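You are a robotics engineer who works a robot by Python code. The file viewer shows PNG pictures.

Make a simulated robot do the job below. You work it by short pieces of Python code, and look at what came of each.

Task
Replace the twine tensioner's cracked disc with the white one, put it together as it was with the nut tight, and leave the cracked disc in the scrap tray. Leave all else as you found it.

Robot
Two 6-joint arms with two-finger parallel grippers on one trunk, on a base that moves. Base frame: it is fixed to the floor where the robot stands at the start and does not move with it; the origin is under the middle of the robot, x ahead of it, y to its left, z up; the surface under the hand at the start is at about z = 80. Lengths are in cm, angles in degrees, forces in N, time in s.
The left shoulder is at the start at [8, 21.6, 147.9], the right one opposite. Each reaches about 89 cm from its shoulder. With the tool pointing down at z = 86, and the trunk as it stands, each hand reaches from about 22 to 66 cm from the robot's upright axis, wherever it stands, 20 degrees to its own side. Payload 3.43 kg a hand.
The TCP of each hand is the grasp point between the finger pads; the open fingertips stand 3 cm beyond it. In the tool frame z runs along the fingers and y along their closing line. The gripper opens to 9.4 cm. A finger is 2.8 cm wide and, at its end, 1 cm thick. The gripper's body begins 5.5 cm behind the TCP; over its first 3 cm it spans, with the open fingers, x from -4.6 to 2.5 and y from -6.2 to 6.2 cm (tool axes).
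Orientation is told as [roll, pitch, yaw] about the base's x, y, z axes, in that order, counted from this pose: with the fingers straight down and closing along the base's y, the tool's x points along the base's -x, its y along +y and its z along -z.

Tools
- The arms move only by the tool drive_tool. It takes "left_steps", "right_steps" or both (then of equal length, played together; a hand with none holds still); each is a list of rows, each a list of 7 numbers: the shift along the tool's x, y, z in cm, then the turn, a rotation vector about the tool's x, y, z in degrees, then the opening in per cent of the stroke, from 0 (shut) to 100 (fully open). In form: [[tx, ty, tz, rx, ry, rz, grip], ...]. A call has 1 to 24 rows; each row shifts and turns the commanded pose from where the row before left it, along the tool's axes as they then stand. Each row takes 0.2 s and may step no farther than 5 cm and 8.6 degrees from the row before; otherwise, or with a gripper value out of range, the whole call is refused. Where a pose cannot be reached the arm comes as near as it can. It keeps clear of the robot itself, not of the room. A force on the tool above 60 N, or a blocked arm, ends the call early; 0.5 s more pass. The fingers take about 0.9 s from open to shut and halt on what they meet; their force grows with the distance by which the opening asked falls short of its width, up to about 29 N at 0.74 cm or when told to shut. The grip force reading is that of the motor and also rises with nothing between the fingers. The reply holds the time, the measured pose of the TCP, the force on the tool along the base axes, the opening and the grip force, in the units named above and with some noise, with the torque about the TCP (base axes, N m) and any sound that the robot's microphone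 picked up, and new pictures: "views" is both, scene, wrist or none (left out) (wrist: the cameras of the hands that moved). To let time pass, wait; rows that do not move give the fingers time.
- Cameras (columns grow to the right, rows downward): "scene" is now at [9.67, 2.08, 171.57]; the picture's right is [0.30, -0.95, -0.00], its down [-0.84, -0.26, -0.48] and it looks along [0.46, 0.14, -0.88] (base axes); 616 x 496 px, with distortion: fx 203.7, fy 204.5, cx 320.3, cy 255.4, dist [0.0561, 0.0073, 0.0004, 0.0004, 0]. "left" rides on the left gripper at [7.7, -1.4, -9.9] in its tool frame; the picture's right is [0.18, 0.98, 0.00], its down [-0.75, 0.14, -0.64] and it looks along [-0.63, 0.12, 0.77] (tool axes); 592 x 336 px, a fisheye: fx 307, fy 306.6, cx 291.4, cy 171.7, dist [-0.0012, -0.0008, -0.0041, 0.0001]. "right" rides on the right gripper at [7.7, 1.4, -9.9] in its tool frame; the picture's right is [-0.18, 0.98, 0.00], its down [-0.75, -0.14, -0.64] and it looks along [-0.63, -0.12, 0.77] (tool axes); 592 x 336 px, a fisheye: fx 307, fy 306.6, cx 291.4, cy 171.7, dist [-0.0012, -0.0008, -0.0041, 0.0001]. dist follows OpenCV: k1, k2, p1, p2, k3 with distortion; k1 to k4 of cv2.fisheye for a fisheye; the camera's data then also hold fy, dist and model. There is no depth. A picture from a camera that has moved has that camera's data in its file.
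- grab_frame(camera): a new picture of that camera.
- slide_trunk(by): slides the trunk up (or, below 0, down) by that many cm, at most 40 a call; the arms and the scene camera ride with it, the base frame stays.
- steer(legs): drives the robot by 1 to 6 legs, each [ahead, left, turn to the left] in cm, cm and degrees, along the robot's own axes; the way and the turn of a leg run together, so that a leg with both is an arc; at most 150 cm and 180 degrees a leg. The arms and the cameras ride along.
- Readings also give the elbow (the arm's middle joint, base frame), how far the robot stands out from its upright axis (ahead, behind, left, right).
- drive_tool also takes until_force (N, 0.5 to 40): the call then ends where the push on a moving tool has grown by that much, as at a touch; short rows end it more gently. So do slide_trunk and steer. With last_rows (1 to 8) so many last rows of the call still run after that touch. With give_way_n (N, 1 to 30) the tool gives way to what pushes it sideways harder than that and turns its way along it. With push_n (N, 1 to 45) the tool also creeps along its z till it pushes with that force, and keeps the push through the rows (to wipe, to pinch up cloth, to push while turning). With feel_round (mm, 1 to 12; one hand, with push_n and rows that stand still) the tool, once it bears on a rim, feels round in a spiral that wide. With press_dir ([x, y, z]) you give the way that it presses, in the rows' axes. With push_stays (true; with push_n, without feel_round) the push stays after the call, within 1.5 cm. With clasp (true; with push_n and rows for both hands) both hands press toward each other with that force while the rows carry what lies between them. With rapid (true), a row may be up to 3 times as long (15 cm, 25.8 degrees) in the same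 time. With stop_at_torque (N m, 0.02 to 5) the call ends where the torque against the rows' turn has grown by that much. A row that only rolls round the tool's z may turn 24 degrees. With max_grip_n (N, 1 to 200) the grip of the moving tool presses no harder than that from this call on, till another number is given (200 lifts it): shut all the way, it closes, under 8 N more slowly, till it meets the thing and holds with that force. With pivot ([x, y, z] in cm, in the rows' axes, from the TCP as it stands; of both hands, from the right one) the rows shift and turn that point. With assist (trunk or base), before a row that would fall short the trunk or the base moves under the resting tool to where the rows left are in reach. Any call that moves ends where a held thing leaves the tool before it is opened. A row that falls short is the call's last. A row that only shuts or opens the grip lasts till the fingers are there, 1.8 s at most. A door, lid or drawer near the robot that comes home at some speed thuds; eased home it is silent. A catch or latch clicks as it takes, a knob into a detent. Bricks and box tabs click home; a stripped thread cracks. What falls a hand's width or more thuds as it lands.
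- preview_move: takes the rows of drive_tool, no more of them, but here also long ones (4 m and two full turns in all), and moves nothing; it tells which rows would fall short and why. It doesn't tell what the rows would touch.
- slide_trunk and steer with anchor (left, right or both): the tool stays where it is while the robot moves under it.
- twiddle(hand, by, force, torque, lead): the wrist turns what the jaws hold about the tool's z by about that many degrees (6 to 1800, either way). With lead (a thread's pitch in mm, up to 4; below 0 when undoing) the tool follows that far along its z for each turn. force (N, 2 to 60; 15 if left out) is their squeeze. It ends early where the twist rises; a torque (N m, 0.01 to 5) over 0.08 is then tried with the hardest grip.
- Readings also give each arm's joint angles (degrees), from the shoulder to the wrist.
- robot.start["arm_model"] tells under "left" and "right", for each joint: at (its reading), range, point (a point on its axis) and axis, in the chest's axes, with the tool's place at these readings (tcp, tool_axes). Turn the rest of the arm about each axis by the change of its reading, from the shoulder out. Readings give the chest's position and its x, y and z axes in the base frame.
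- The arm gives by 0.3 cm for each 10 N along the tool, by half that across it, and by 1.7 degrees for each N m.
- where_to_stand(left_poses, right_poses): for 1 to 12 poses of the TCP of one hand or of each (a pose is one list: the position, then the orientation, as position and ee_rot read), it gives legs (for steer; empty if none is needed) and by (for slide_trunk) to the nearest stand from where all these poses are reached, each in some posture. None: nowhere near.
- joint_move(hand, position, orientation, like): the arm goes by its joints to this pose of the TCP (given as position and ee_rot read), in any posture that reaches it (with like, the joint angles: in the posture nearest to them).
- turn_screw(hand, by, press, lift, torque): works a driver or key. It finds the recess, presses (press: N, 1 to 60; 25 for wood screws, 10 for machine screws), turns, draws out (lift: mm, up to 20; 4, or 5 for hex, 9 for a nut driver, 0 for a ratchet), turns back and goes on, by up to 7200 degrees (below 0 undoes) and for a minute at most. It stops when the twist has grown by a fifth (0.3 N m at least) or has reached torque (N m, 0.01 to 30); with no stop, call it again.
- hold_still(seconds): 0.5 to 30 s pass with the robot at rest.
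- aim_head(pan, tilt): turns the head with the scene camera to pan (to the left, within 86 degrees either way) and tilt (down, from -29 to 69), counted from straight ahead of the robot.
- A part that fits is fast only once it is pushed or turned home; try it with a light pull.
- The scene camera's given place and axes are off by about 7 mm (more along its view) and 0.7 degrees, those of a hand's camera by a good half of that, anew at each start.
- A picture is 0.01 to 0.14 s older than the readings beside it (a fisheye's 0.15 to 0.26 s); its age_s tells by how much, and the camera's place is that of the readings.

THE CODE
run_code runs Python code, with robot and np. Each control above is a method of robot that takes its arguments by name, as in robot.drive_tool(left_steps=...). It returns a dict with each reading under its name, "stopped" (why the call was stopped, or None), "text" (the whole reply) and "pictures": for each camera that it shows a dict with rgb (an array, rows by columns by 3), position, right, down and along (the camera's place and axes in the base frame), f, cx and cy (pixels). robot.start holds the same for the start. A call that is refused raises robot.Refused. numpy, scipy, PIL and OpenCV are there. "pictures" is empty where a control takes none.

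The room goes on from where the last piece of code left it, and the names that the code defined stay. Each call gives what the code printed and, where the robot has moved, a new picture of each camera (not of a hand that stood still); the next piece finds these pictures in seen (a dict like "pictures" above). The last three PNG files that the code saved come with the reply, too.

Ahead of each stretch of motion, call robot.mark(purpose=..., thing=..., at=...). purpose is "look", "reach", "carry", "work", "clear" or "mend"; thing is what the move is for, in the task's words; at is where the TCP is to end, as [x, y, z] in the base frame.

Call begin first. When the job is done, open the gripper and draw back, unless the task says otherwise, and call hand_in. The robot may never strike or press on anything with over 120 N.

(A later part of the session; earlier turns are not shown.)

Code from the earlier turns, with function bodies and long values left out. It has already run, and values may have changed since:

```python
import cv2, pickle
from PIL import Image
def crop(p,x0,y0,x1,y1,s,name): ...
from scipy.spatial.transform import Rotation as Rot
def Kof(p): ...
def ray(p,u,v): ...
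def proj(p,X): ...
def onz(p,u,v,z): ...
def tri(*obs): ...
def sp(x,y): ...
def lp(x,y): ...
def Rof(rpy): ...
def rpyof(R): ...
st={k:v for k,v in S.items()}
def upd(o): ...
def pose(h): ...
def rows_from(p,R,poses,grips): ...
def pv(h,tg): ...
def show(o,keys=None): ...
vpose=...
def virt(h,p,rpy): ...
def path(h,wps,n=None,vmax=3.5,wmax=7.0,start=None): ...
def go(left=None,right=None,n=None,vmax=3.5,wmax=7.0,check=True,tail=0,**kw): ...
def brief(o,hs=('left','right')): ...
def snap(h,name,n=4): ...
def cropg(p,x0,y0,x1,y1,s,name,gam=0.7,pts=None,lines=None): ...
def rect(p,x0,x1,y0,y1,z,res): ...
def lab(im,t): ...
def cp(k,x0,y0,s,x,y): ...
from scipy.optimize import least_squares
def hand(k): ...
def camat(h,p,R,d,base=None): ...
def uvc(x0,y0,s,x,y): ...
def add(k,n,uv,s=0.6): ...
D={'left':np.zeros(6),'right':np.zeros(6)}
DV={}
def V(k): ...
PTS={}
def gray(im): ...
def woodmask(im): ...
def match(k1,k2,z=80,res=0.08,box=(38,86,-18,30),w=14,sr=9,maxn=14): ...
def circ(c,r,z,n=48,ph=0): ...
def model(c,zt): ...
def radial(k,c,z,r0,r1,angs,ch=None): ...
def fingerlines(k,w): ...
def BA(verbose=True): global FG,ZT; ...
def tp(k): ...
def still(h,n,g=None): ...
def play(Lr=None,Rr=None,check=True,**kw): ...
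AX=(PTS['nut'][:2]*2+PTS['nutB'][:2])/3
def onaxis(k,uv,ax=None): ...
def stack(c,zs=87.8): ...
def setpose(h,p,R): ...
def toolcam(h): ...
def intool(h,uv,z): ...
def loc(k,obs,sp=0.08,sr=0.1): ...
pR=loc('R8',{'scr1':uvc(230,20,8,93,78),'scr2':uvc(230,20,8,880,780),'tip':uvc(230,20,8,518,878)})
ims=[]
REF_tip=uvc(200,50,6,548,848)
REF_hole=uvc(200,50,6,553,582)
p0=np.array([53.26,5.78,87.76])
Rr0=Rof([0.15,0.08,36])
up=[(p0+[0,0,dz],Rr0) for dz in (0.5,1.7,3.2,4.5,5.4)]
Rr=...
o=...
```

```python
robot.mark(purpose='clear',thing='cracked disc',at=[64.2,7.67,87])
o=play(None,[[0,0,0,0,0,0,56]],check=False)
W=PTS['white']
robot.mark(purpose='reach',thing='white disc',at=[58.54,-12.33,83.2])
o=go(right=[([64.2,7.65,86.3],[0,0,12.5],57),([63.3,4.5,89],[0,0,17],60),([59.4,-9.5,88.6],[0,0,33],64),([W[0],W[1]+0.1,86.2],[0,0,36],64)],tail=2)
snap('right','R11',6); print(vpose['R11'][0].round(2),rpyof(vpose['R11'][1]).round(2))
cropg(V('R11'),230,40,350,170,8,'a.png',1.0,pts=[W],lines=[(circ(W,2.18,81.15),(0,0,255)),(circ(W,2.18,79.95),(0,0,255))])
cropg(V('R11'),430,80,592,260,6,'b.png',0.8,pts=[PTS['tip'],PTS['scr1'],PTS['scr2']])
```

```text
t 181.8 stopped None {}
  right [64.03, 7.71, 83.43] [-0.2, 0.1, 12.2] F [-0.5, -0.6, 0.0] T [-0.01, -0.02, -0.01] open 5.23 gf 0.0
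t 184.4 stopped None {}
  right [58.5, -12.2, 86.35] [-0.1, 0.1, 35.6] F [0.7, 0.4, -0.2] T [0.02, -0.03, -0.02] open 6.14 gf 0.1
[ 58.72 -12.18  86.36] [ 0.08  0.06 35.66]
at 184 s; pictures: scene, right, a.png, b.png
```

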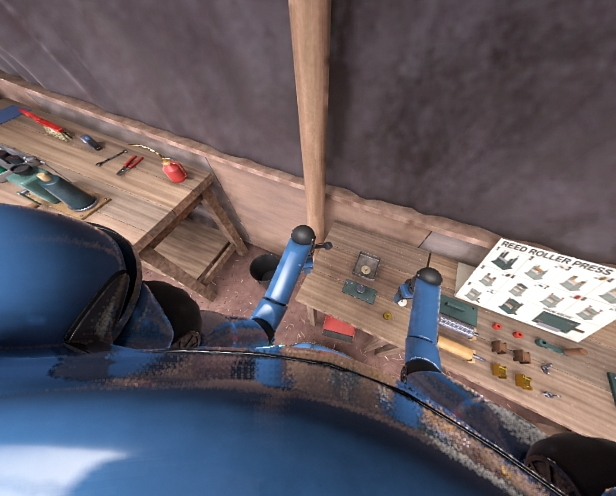

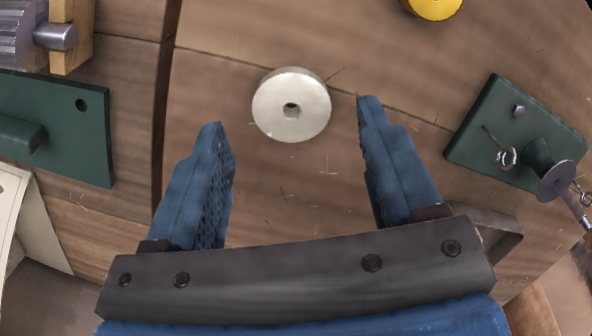

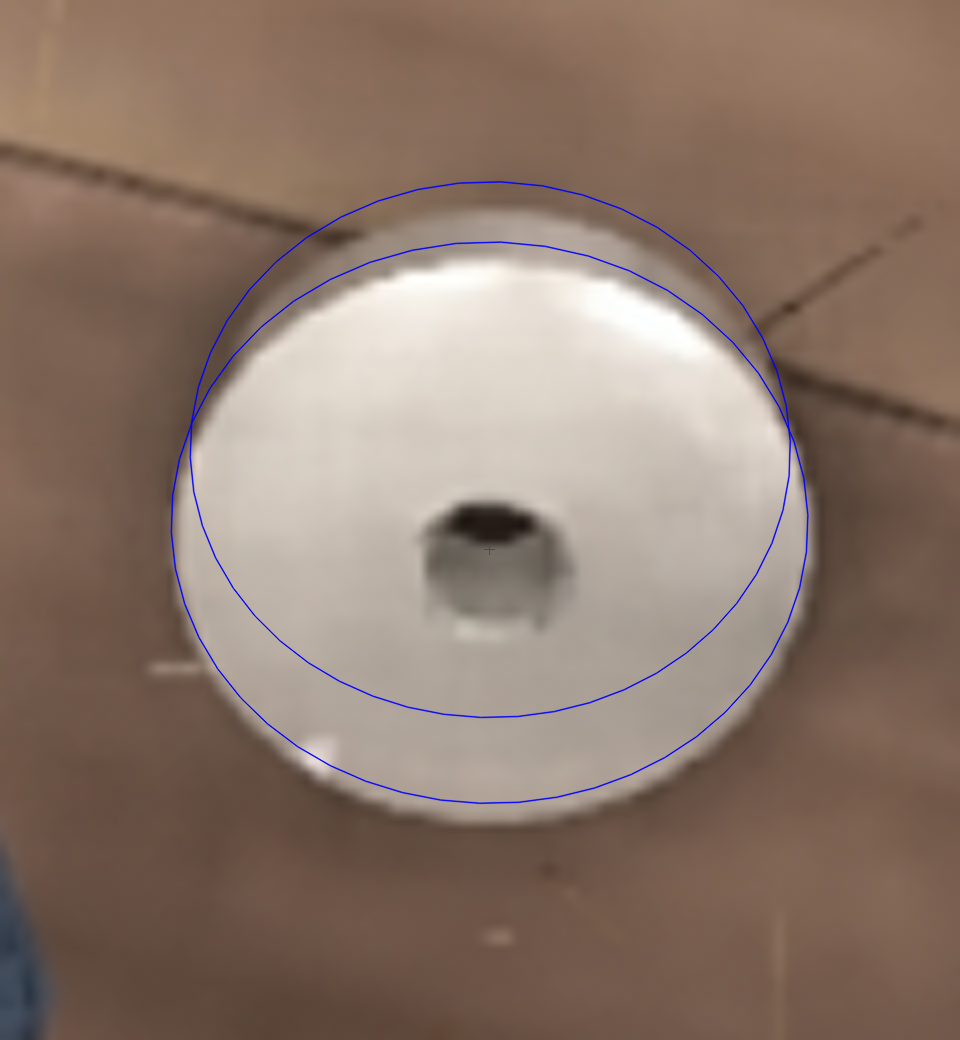

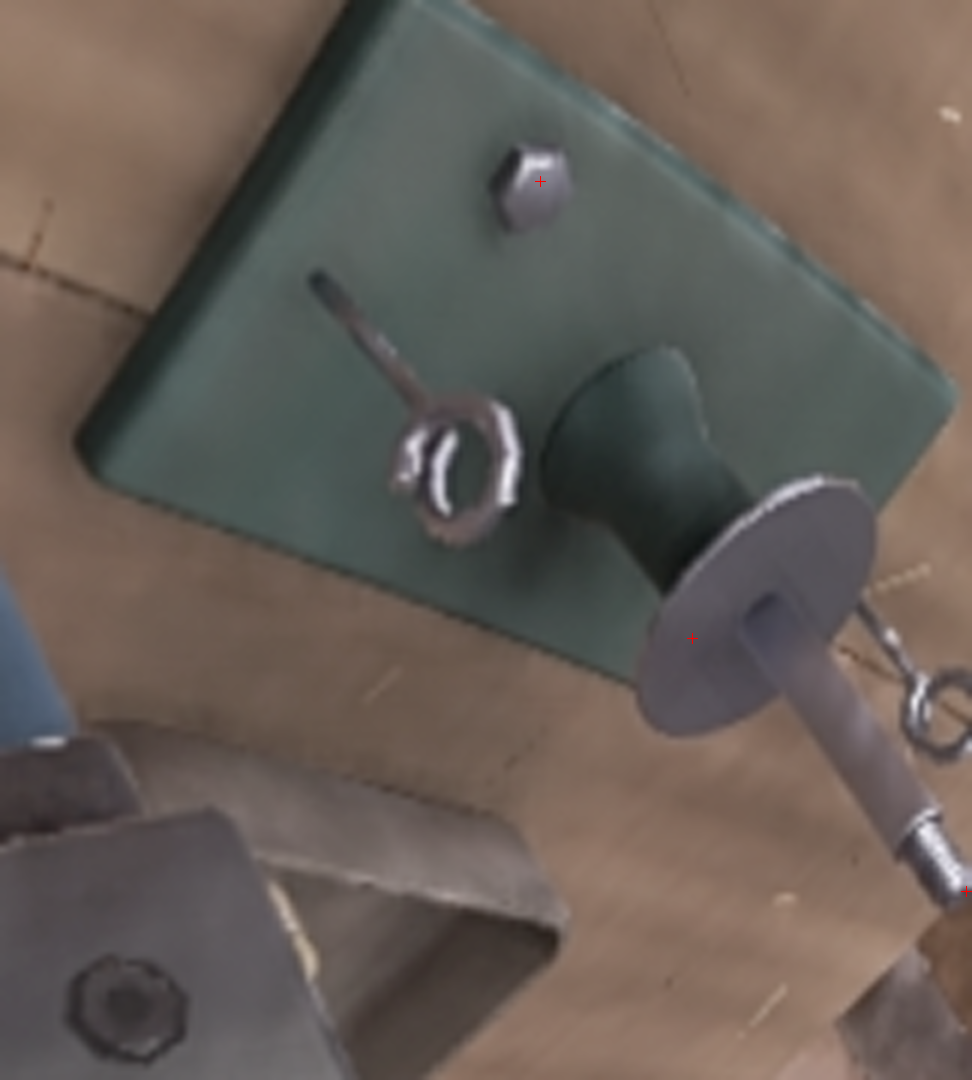

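```python
q=intool('right',uvc(230,40,8,494,569),86.35-81.27); print(q)
R=Rof([0,0.08,35.63]); p=np.array([W[0],W[1],81.27])-R@q; print(p)
setpose('right',p,R)
Rr=path('right',[([W[0],W[1],83.2],[0,0,36],57)],n=4)+still('right',3,0)
o=play(None,Rr,max_grip_n=14)
print(o.get('right_mean force'))
snap('right','R12',6); print(vpose['R12'][0].round(2),rpyof(vpose['R12'][1]).round(2))
cropg(V('R12'),200,50,380,230,6,'a.png',1.0)
```

```text
[ 0.062 -0.023  5.08 ]
[ 58.57969107 -12.27248576  86.34990848]
t 187.3 stopped None {}
  right [58.66, -12.39, 83.24] [-0.1, -0.1, 36.1] F [0.7, 0.0, 1.3] T [0.01, 0.0, -0.02] open 3.93 gf 13.3
[-0.23, 0.01, 0.38]
[ 58.58 -12.4   83.19] [ 0.08 -0.26 36.  ]
at 187 s; pictures: scene, right, a.png
```

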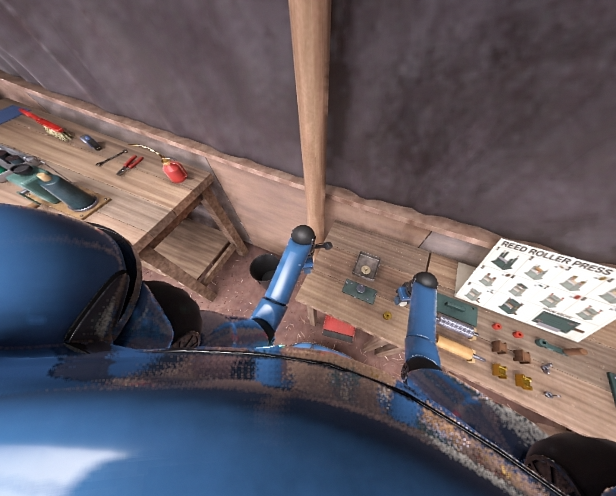

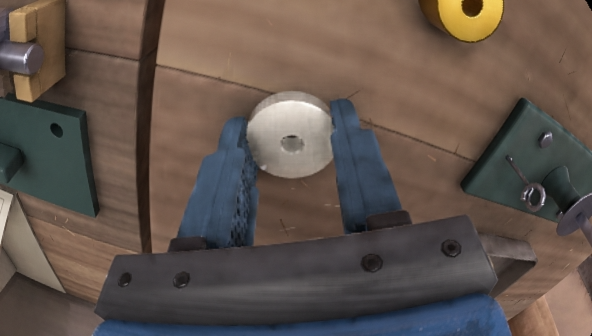

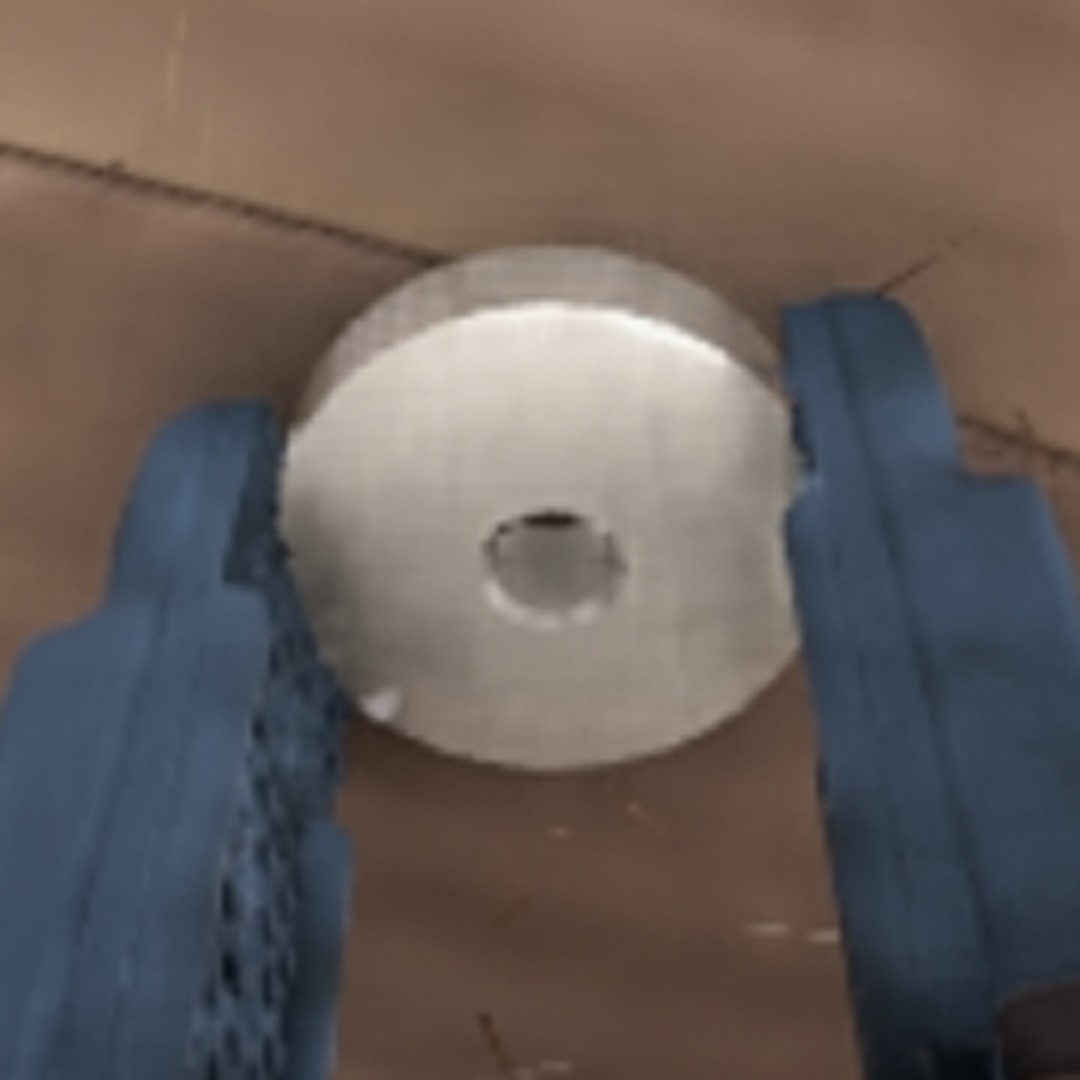

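```python
HOLE_W=intool('right',uvc(200,50,6,555,568),83.21-81.25); print(HOLE_W)
st['right_position']=[58.6,-12.38,83.21]; st['right_ee_rot']=[0,-0.15,36.05]
robot.mark(purpose='carry',thing='white disc',at=[53.27,5.79,87.85])
o=go(right=[([58.5,-12.0,86],[0,0,36],0),([57,-7,91.8],[0,0,36],0),([54.8,0.5,93.8],[0,0,36],0),([AX[0],AX[1]-0.1,92.7],[0,0,36],0)],tail=2,vmax=3.0)
snap('right','R13',6); print(vpose['R13'][0].round(2),rpyof(vpose['R13'][1]).round(2))
cropg(V('R13'),200,10,380,190,6,'a.png',1.0,pts=[PTS['tip'],PTS['scr1'],PTS['scr2'],PTS['eR'],PTS['eL']])
```

```text
[-0.032  0.007  1.96 ]
t 190.2 stopped None {}
  right [53.24, 5.87, 92.62] [-0.1, -0.2, 36.0] F [0.3, 0.4, -0.6] T [-0.01, 0.0, 0.01] open 3.93 gf 12.8
[53.06  5.94 92.69] [ 0.21 -0.27 36.11]
at 190 s; pictures: scene, right, a.png
```

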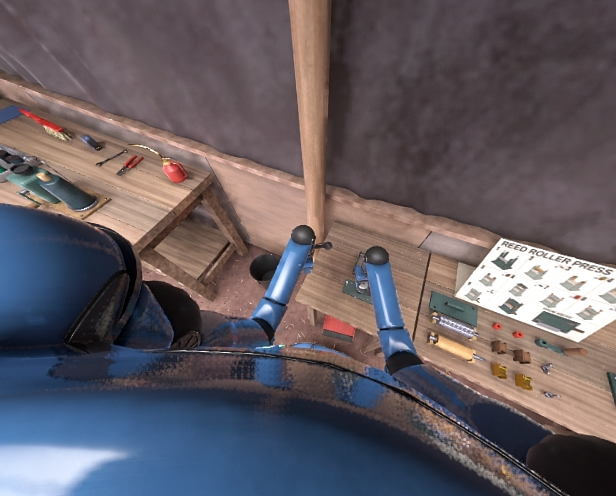

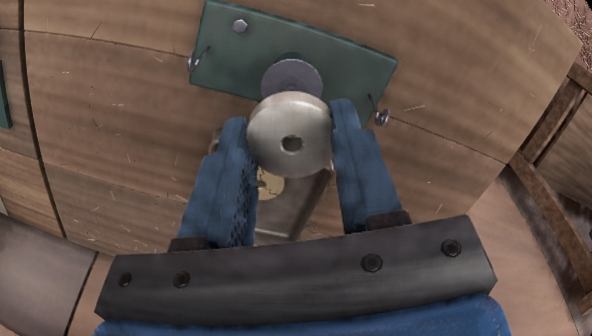

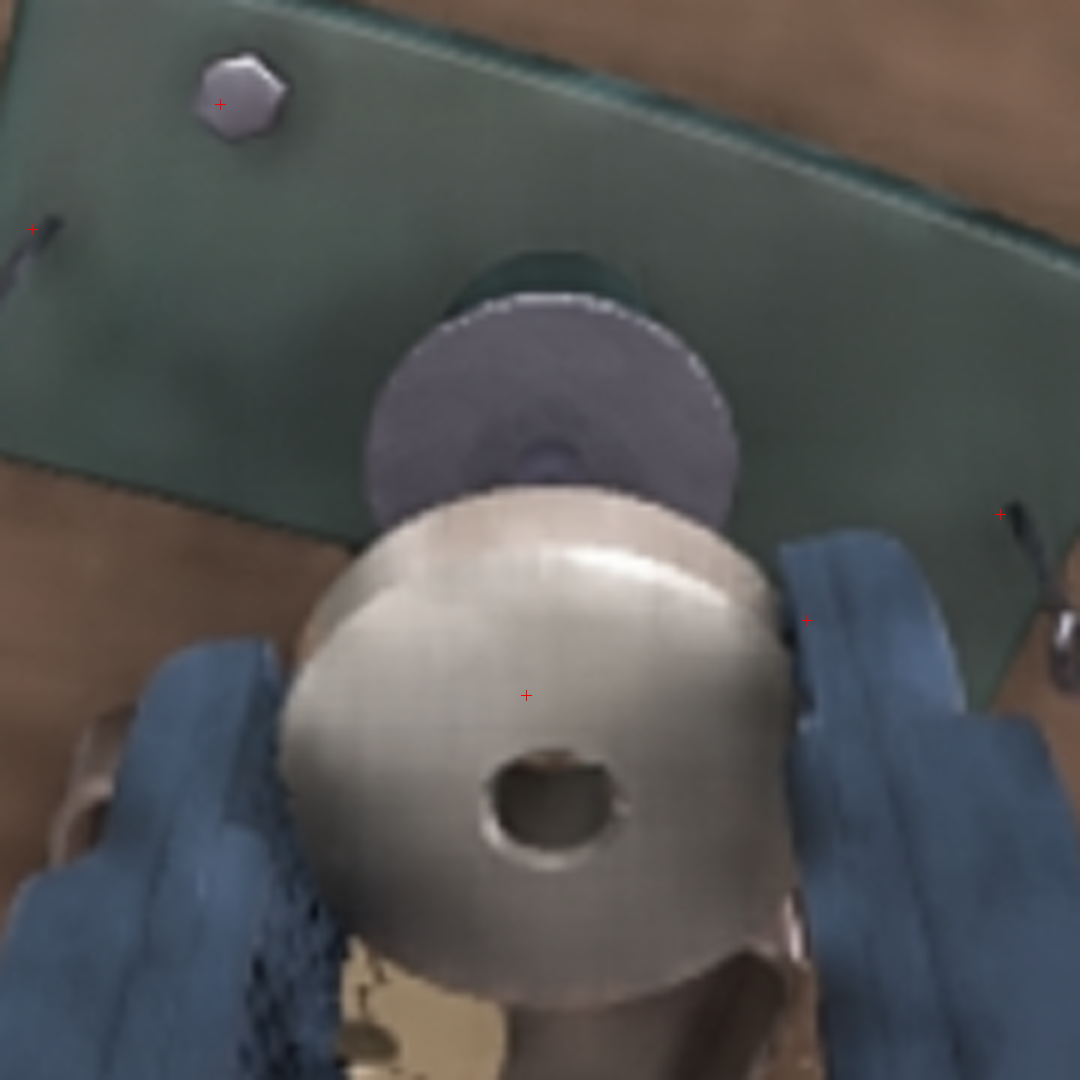

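```python
for k in ['R4','R8']:
    print(k,[((proj(V(k),PTS[n])[0]-[200,10]+.5)*6-.5).round(0) for n in('scr1','eR','eL')])
pR=loc('R13',{'scr1':uvc(200,10,6,240,98),'eR':uvc(200,10,6,53,223),'eL':uvc(200,10,6,1014,510)},sp=0.1)
p,R=pR; print('hole bottom',p+R@(HOLE_W+[0,0,1.25]),'axis',AX)
cropg(V('R13'),240,40,340,130,10,'a.png',1.0,lines=[(circ(AX,1.9,84.6),(255,0,0)),(circ(AX,.39,84.6),(255,0,0))])
```

```text
R4 [array([222.,  93.]), array([ 35., 220.]), array([1006.,  504.])]
R8 [array([250., 118.]), array([ 59., 243.]), array([1034.,  534.])]
R13 loc [53.16  5.76 92.79] [ 0.16 -0.26 36.13] d [ 0.11 -0.18  0.09 -0.04 -0.02  0.02] res px [-0.1  0.1 -0.4  0.   0.2 -0. ]
hole bottom [53.19319916  5.80200294 89.57758203] axis [53.26743872  5.79420293]
at 190 s; pictures: a.png
```

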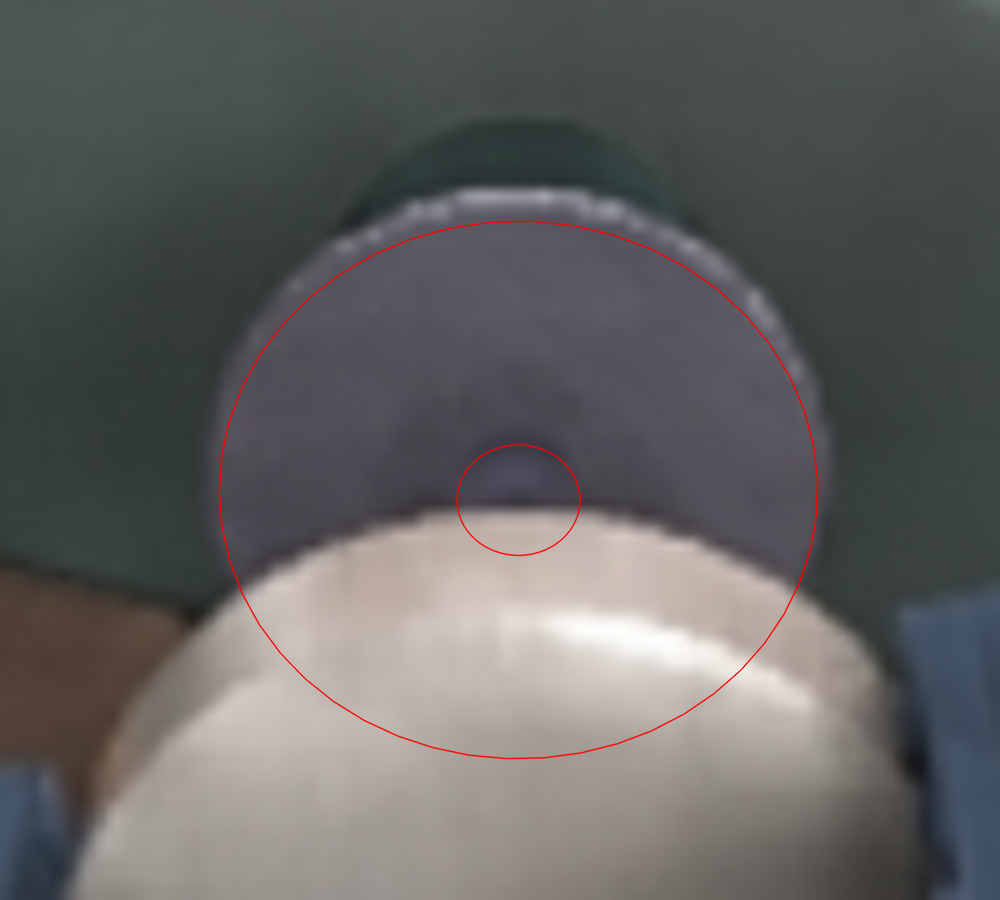

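```python
p,R=pR; R1=Rof([0,0,36.1])
tgt=np.array([*AX,0])-(R1@HOLE_W)*[1,1,0]
zs=[92.45,92.1,91.7,91.3,90.95,90.6,90.1,89.6,89.1,88.6,88.25,88.05,87.9,87.75,87.6,87.45,87.3]
Rr=rows_from(p,R,[(np.array([tgt[0],tgt[1],z]),R1) for z in zs],[0]*len(zs))
o=play(None,Rr,until_force=3.5)
snap('right','R14',6); print(vpose['R14'][0].round(2),rpyof(vpose['R14'][1]).round(2))
cropg(V('R14'),200,50,380,230,6,'a.png',1.0)
```

```text
t 191.8 stopped stopped in row 5 (right hand): the force on the tool changed by as much as was asked; the commanded pose now lies on the row's line, as far along as the tool got {}
  right [53.26, 5.78, 91.27] [0.0, 0.3, 36.0] F [-0.4, -0.4, 0.4] T [0.0, 0.0, 0.0] open 3.93 gf 12.8
[53.27  5.72 91.3 ] [ 0.17  0.2  35.89]
at 192 s; pictures: scene, right, a.png
```

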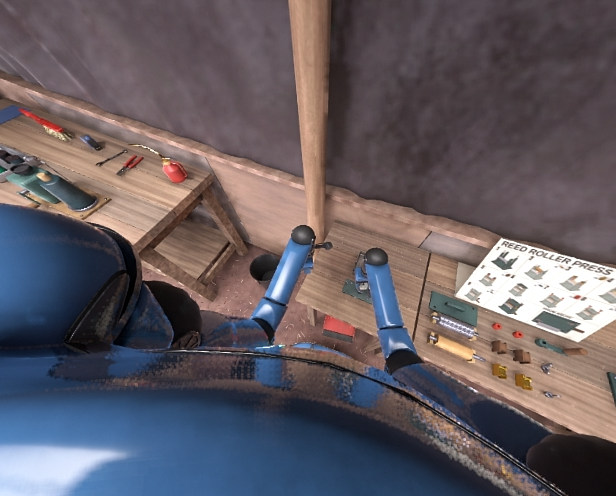

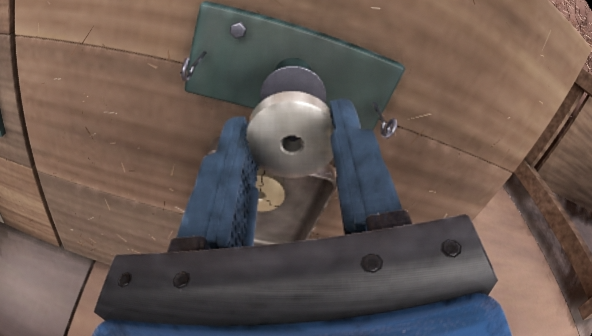

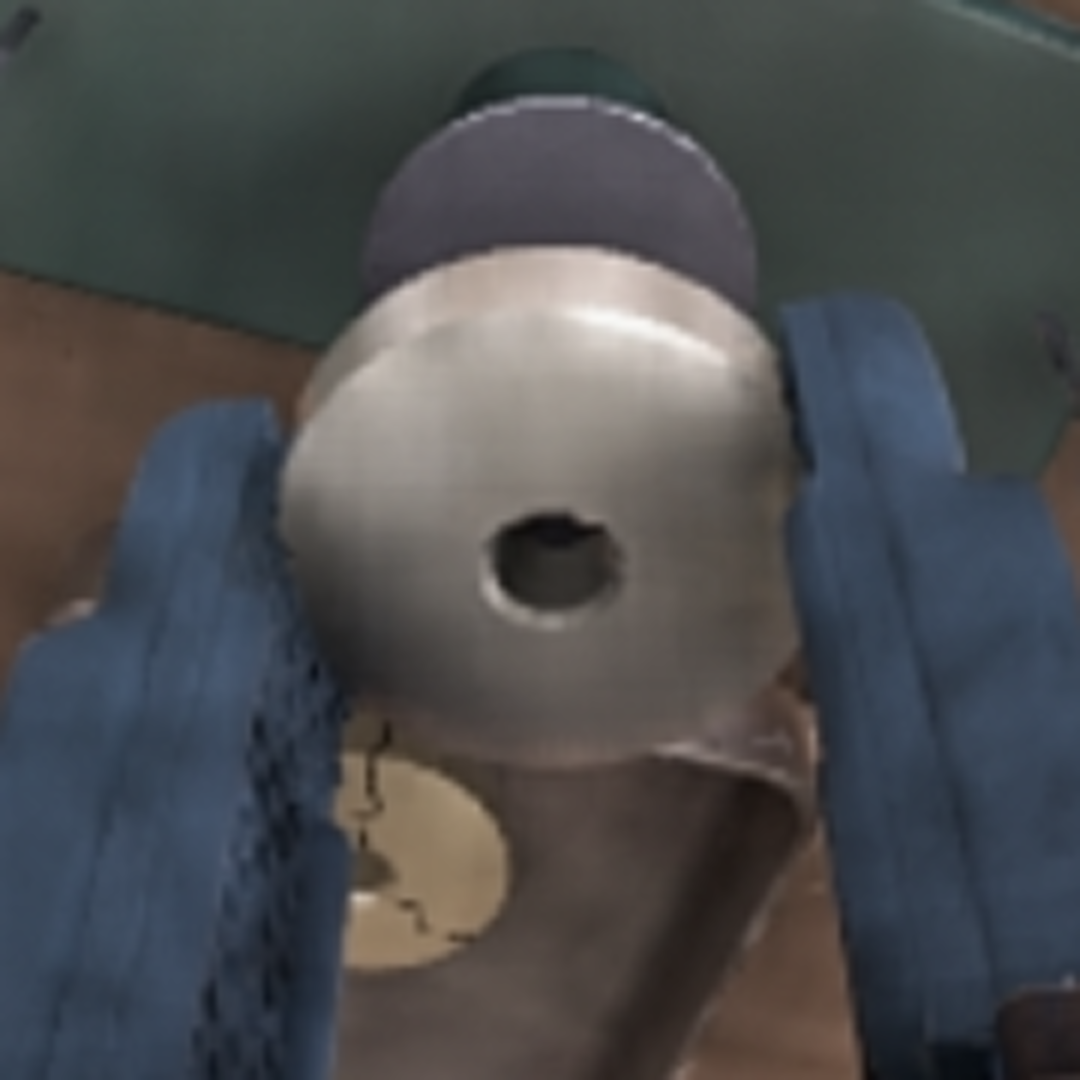

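```python
cropg(V('R14'),200,10,380,190,6,'a.png',0.8,pts=[PTS['scr1'],PTS['eR'],PTS['eL']])
cropg(V('R14'),275,125,310,160,24,'b.png',0.45)
def track(k0,k1,n,w=7,sr=6):
    """template-match known point n from view k0 (localised) into k1, via local plane rectification"""
    X=PTS[n]; res=0.04; h=0.8; s=0.5
    a=gray(rect(V(k0),X[0]-h,X[0]+h,X[1]-h,X[1]+h,X[2],res)); b=gray(rect(V(k1),X[0]-h-s,X[0]+h+s,X[1]-h-s,X[1]+h+s,X[2],res))
    r=cv2.matchTemplate(b,a,cv2.TM_CCOEFF_NORMED); ii,jj=np.unravel_index(r.argmax(),r.shape)
    di=0.5*(r[ii-1,jj]-r[ii+1,jj])/(r[ii-1,jj]-2*r[ii,jj]+r[ii+1,jj]); dj=0.5*(r[ii,jj-1]-r[ii,jj+1])/(r[ii,jj-1]-2*r[ii,jj]+r[ii,jj+1])
    X2=X+np.array([s-(ii+di)*res,s-(jj+dj)*res,0]); return proj(V(k1),X2)[0],r.max()
ob={}
for n in('scr1','eR','c1','c2'):
    uv,q=track('R13','R14',n); print(n,uv,q); ob[n]=uv
pR=loc('R14',ob,sp=0.1)
p,R=pR; print('hole bottom',p+R@(HOLE_W+[0,0,1.25]),'axis',AX, 'in tool',R.T@(np.array([*AX,88])-p))
print('shoulder',onaxis('R11',uvc(430,80,6,920,838)),'seat',onaxis('R11',uvc(430,80,6,760,610)))
```

```text
scr1 [237.44407441  30.17740647] 0.9218622
eR [203.94387493  52.30503098] 0.9664678
c1 [198.61828442   2.4978691 ] 0.9742398
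c2 [403.10110837  68.78330988] 0.9343498
R14 loc [53.34  5.83 91.22] [ 0.19  0.15 35.97] d [ 0.08  0.11 -0.08  0.05 -0.03  0.07] res px [-1.5 -0.6 -1.2 -0.5  2.6  2.   0.6 -0.7]
hole bottom [53.35276823  5.85974476 88.00745483] axis [53.26743872  5.79420293] in tool [0.07553547 0.00404605 3.21773488]
shoulder [53.389  5.783 88.018] seat [53.379  5.784 84.322]
at 192 s; pictures: a.png, b.png
```

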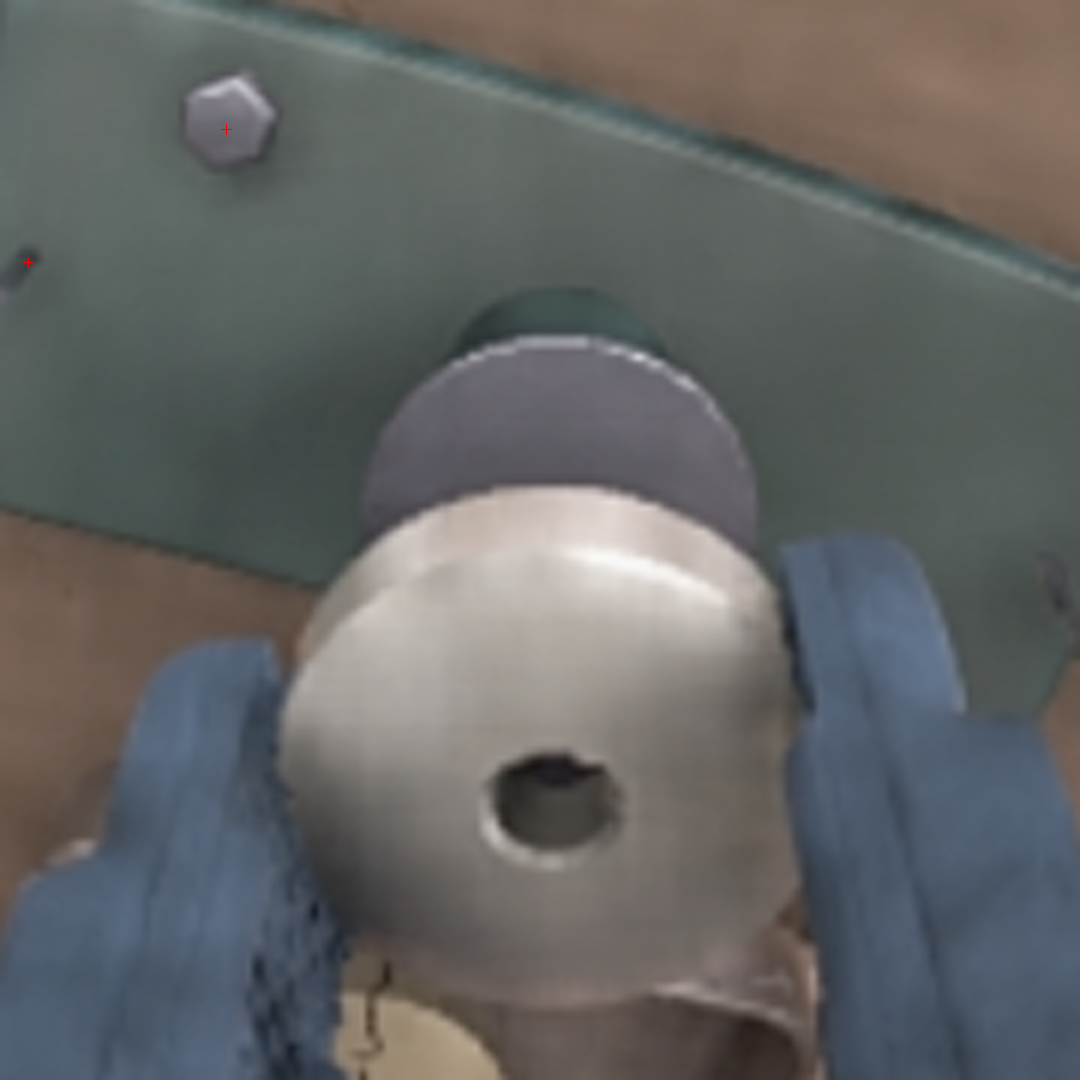

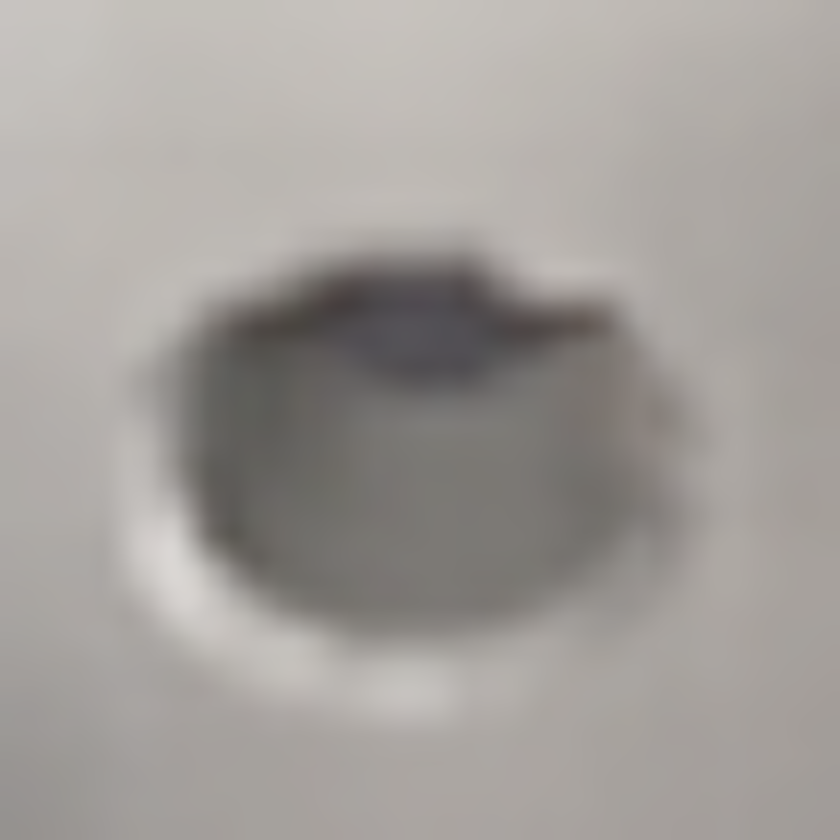

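```python
print(intool('right',uvc(275,125,24,420,330),2.35))
Rr=[[0.05,0.01,0.1,0,0,0,0]]+[[0,0,d,0,0,0,0] for d in (0.18,0.2,0.25,0.35,0.5,0.5,0.5,0.35,0.2,0.16,0.16,0.16,0.16,0.16,0.16)]
o=play(None,Rr,until_force=4.5)
snap('right','R15',6); print(vpose['R15'][0].round(2),rpyof(vpose['R15'][1]).round(2))
cropg(V('R15'),200,50,380,230,6,'a.png',1.0)
```

```text
[0.042 0.018 2.35 ]
t 195.5 stopped stopped in row 16 (right hand): the force on the tool changed by as much as was asked; the commanded pose now lies on the row's line, as far along as the tool got {}
  right [53.25, 5.83, 87.7] [-0.5, 0.2, 36.1] F [1.1, 0.6, 0.1] T [0.04, 0.02, 0.0] open 3.93 gf 12.5
[53.35  5.74 87.8 ] [-0.3   0.18 36.12]
at 195 s; pictures: scene, right, a.png
```

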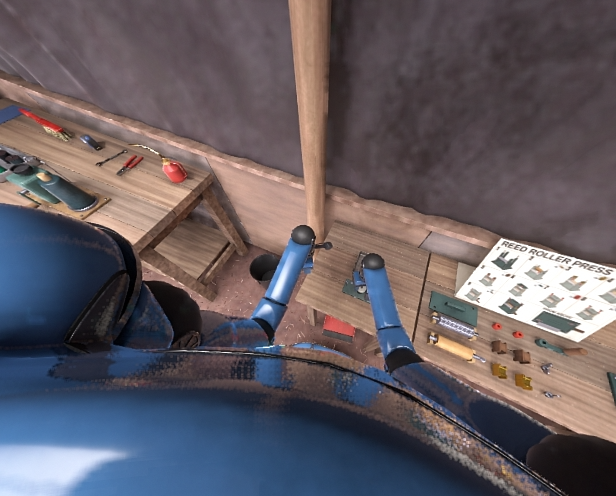

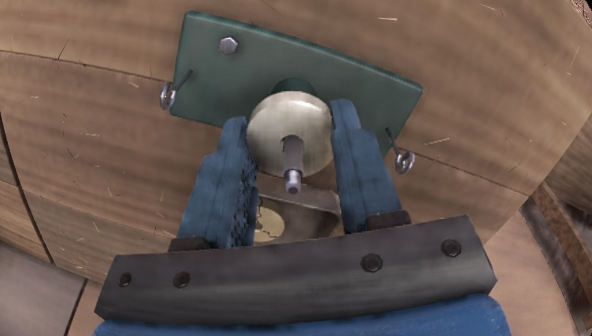

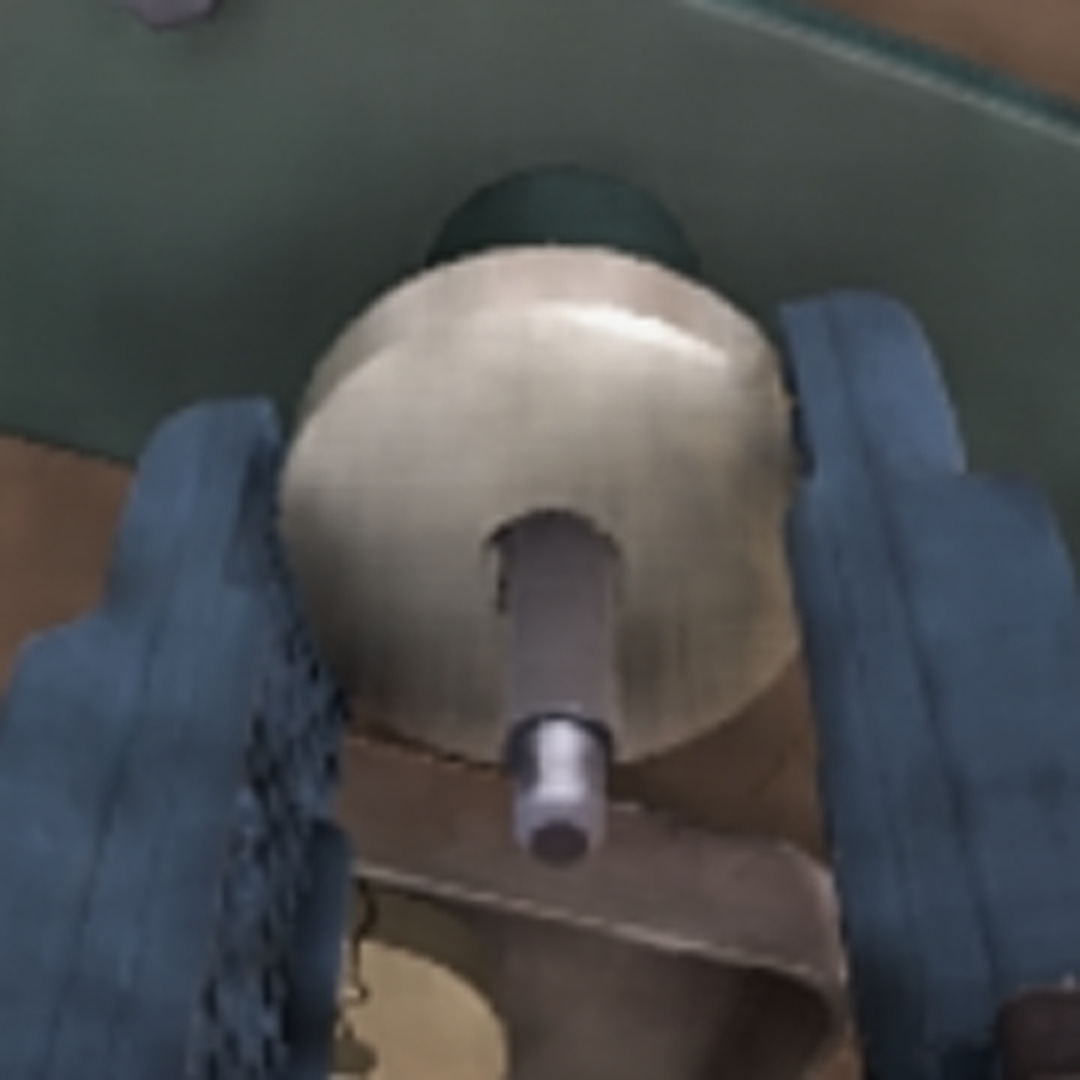

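```python
robot.mark(purpose='clear',thing='white disc',at=[53.28,5.79,92])
o=play(None,[[0,0,0,0,0,0,57]],check=False)
snap('right','R16',4)
st['right_position']=list((np.array(st['right_position'])+[53.3,5.78,87.72])/2)
robot.mark(purpose='reach',thing='brass sleeve',at=[49.22,-9.15,83.45])
o=go(right=[([53.28,5.79,90.5],[0,0,36],58),([53.15,5.4,93.2],[0,0,36],58),([51.5,-1,92.8],[0,0,36],56),([49.5,-8,88.5],[0,0,36],52),([49.22,-9.05,86.2],[0,0,36],50)],tail=2,vmax=2.8)
snap('right','R17',6); print(vpose['R17'][0].round(2),rpyof(vpose['R17'][1]).round(2))
cropg(V('R17'),230,50,350,180,8,'a.png',0.8,lines=[(circ([49.22,-9.15],1.55,81.95),(0,0,255))])
cropg(V('R16'),200,50,380,230,6,'b.png',1.0)
cropg(V('R17'),450,150,592,290,7,'c.png',0.8)
```

```text
t 196.0 stopped None {}
  right [53.37, 5.77, 87.63] [-0.3, 0.3, 36.0] F [0.5, 0.0, 1.0] T [0.01, -0.04, 0.02] open 5.33 gf 0.0
t 198.9 stopped None {}
  right [49.14, -8.94, 86.03] [0.2, -0.3, 36.3] F [-0.1, 0.6, 0.9] T [0.02, 0.01, 0.0] open 4.75 gf 0.1
[49.3  -8.88 86.15] [ 0.19 -0.26 36.16]
at 199 s; pictures: scene, right, a.png, b.png, c.png
```

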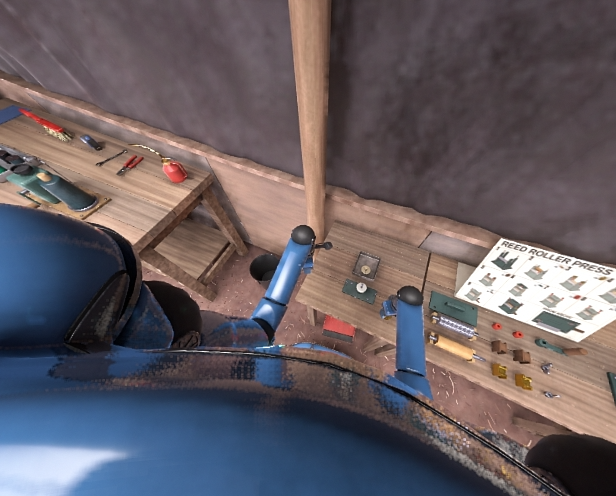

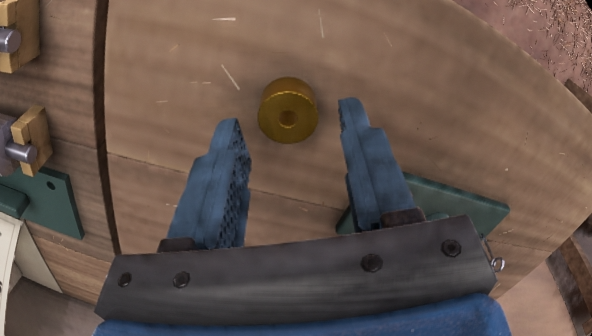

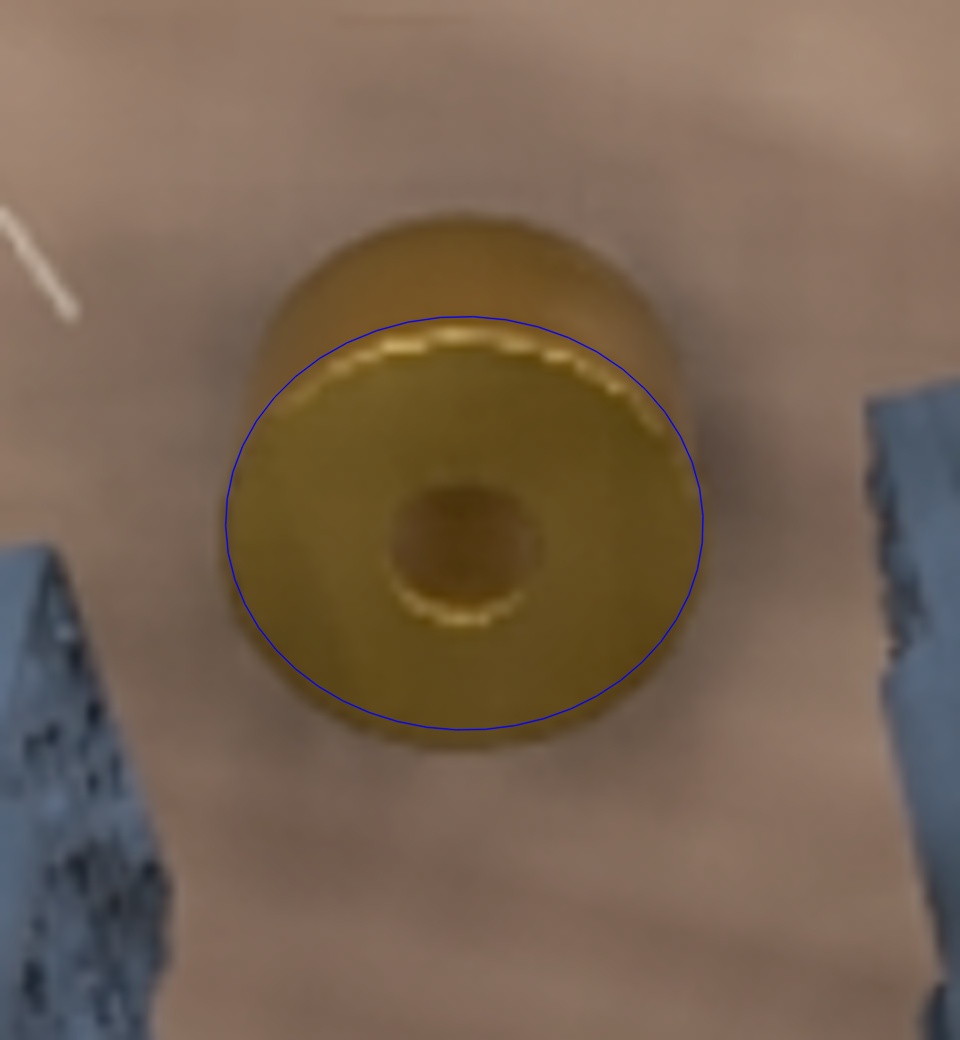

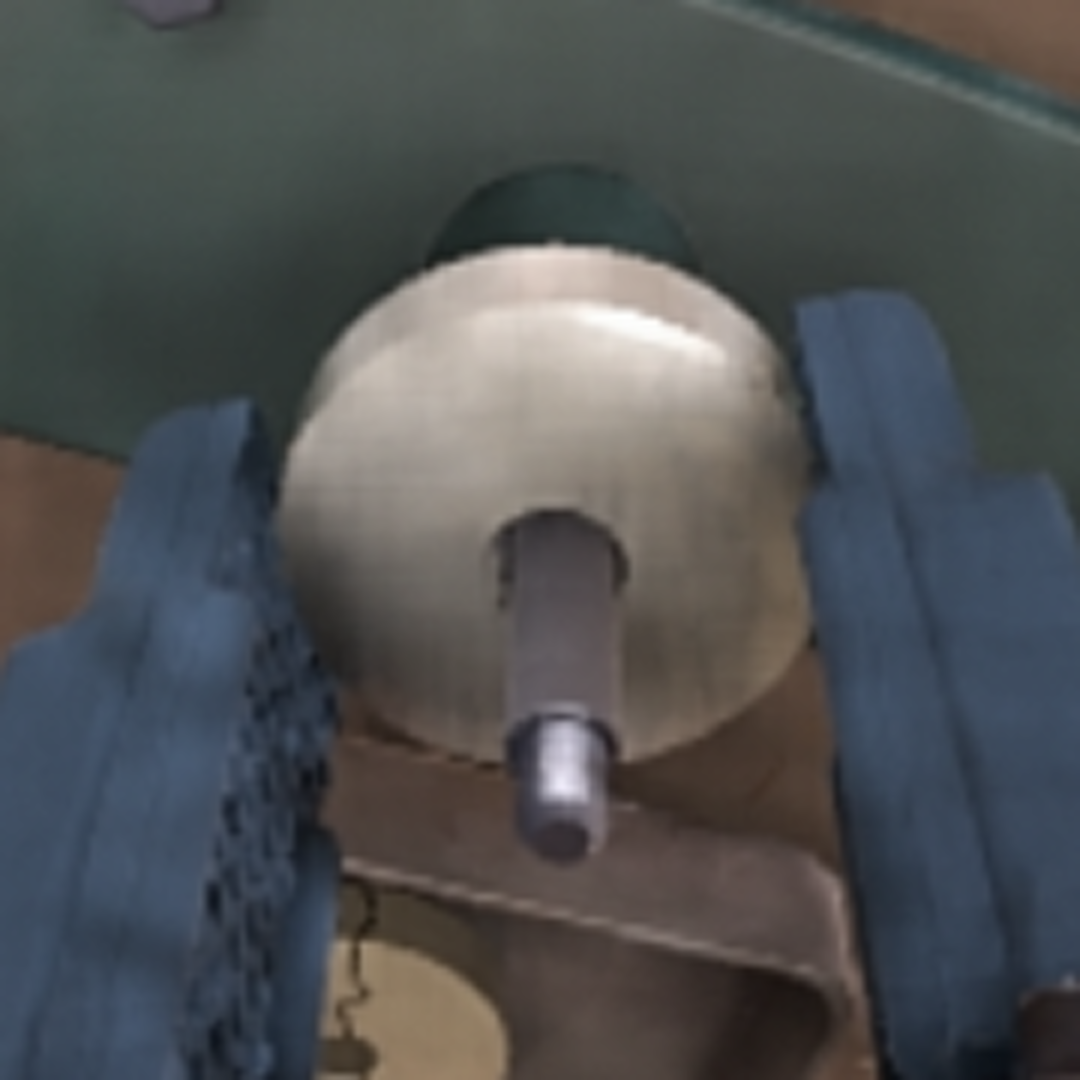

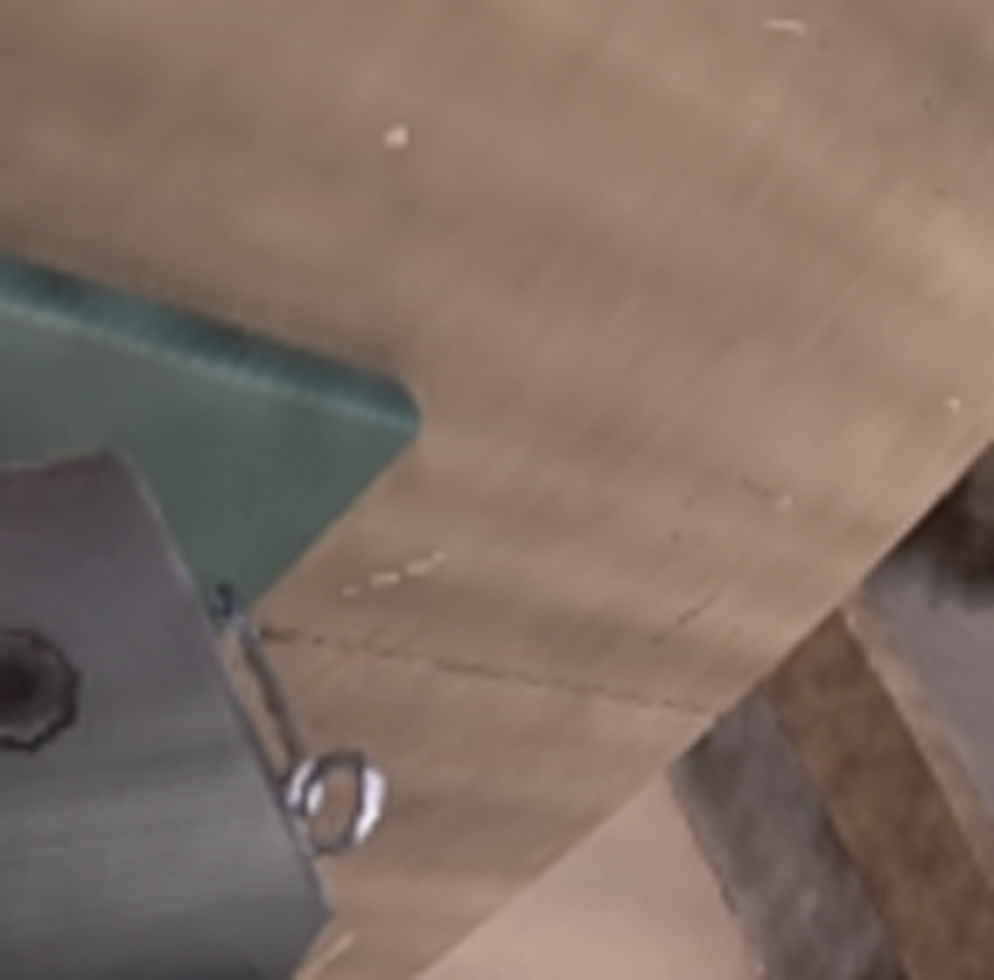

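```python
q=intool('right',uvc(230,50,8,465,553),4.08); print(q)
p=np.array([49.2,-8.92,86.08]); R=Rof([0.2,-0.28,36.2]); X=p+R@q; print(X)
setpose('right',p,R)
Rr=path('right',[([X[0],X[1],83.5],[0,0,36],43)],n=3)+still('right',3,0)
o=play(None,Rr,max_grip_n=18)
print(o.get('right_mean force'))
snap('right','R18',6); print(vpose['R18'][0].round(2),rpyof(vpose['R18'][1]).round(2))
cropg(V('R18'),200,40,380,210,6,'a.png',0.7)
```

```text
[ 0.162 -0.19   4.08 ]
[49.18916921 -9.14572822 81.99861868]
t 201.4 stopped None {}
  right [49.04, -9.21, 83.54] [-0.2, 0.0, 35.8] F [-0.1, -0.1, 0.9] T [-0.02, -0.04, -0.02] open 2.95 gf 16.5
[-0.52, -0.27, 0.52]
[49.1  -9.06 83.63] [-0.06 -0.06 35.85]
at 201 s; pictures: scene, right, a.png
```

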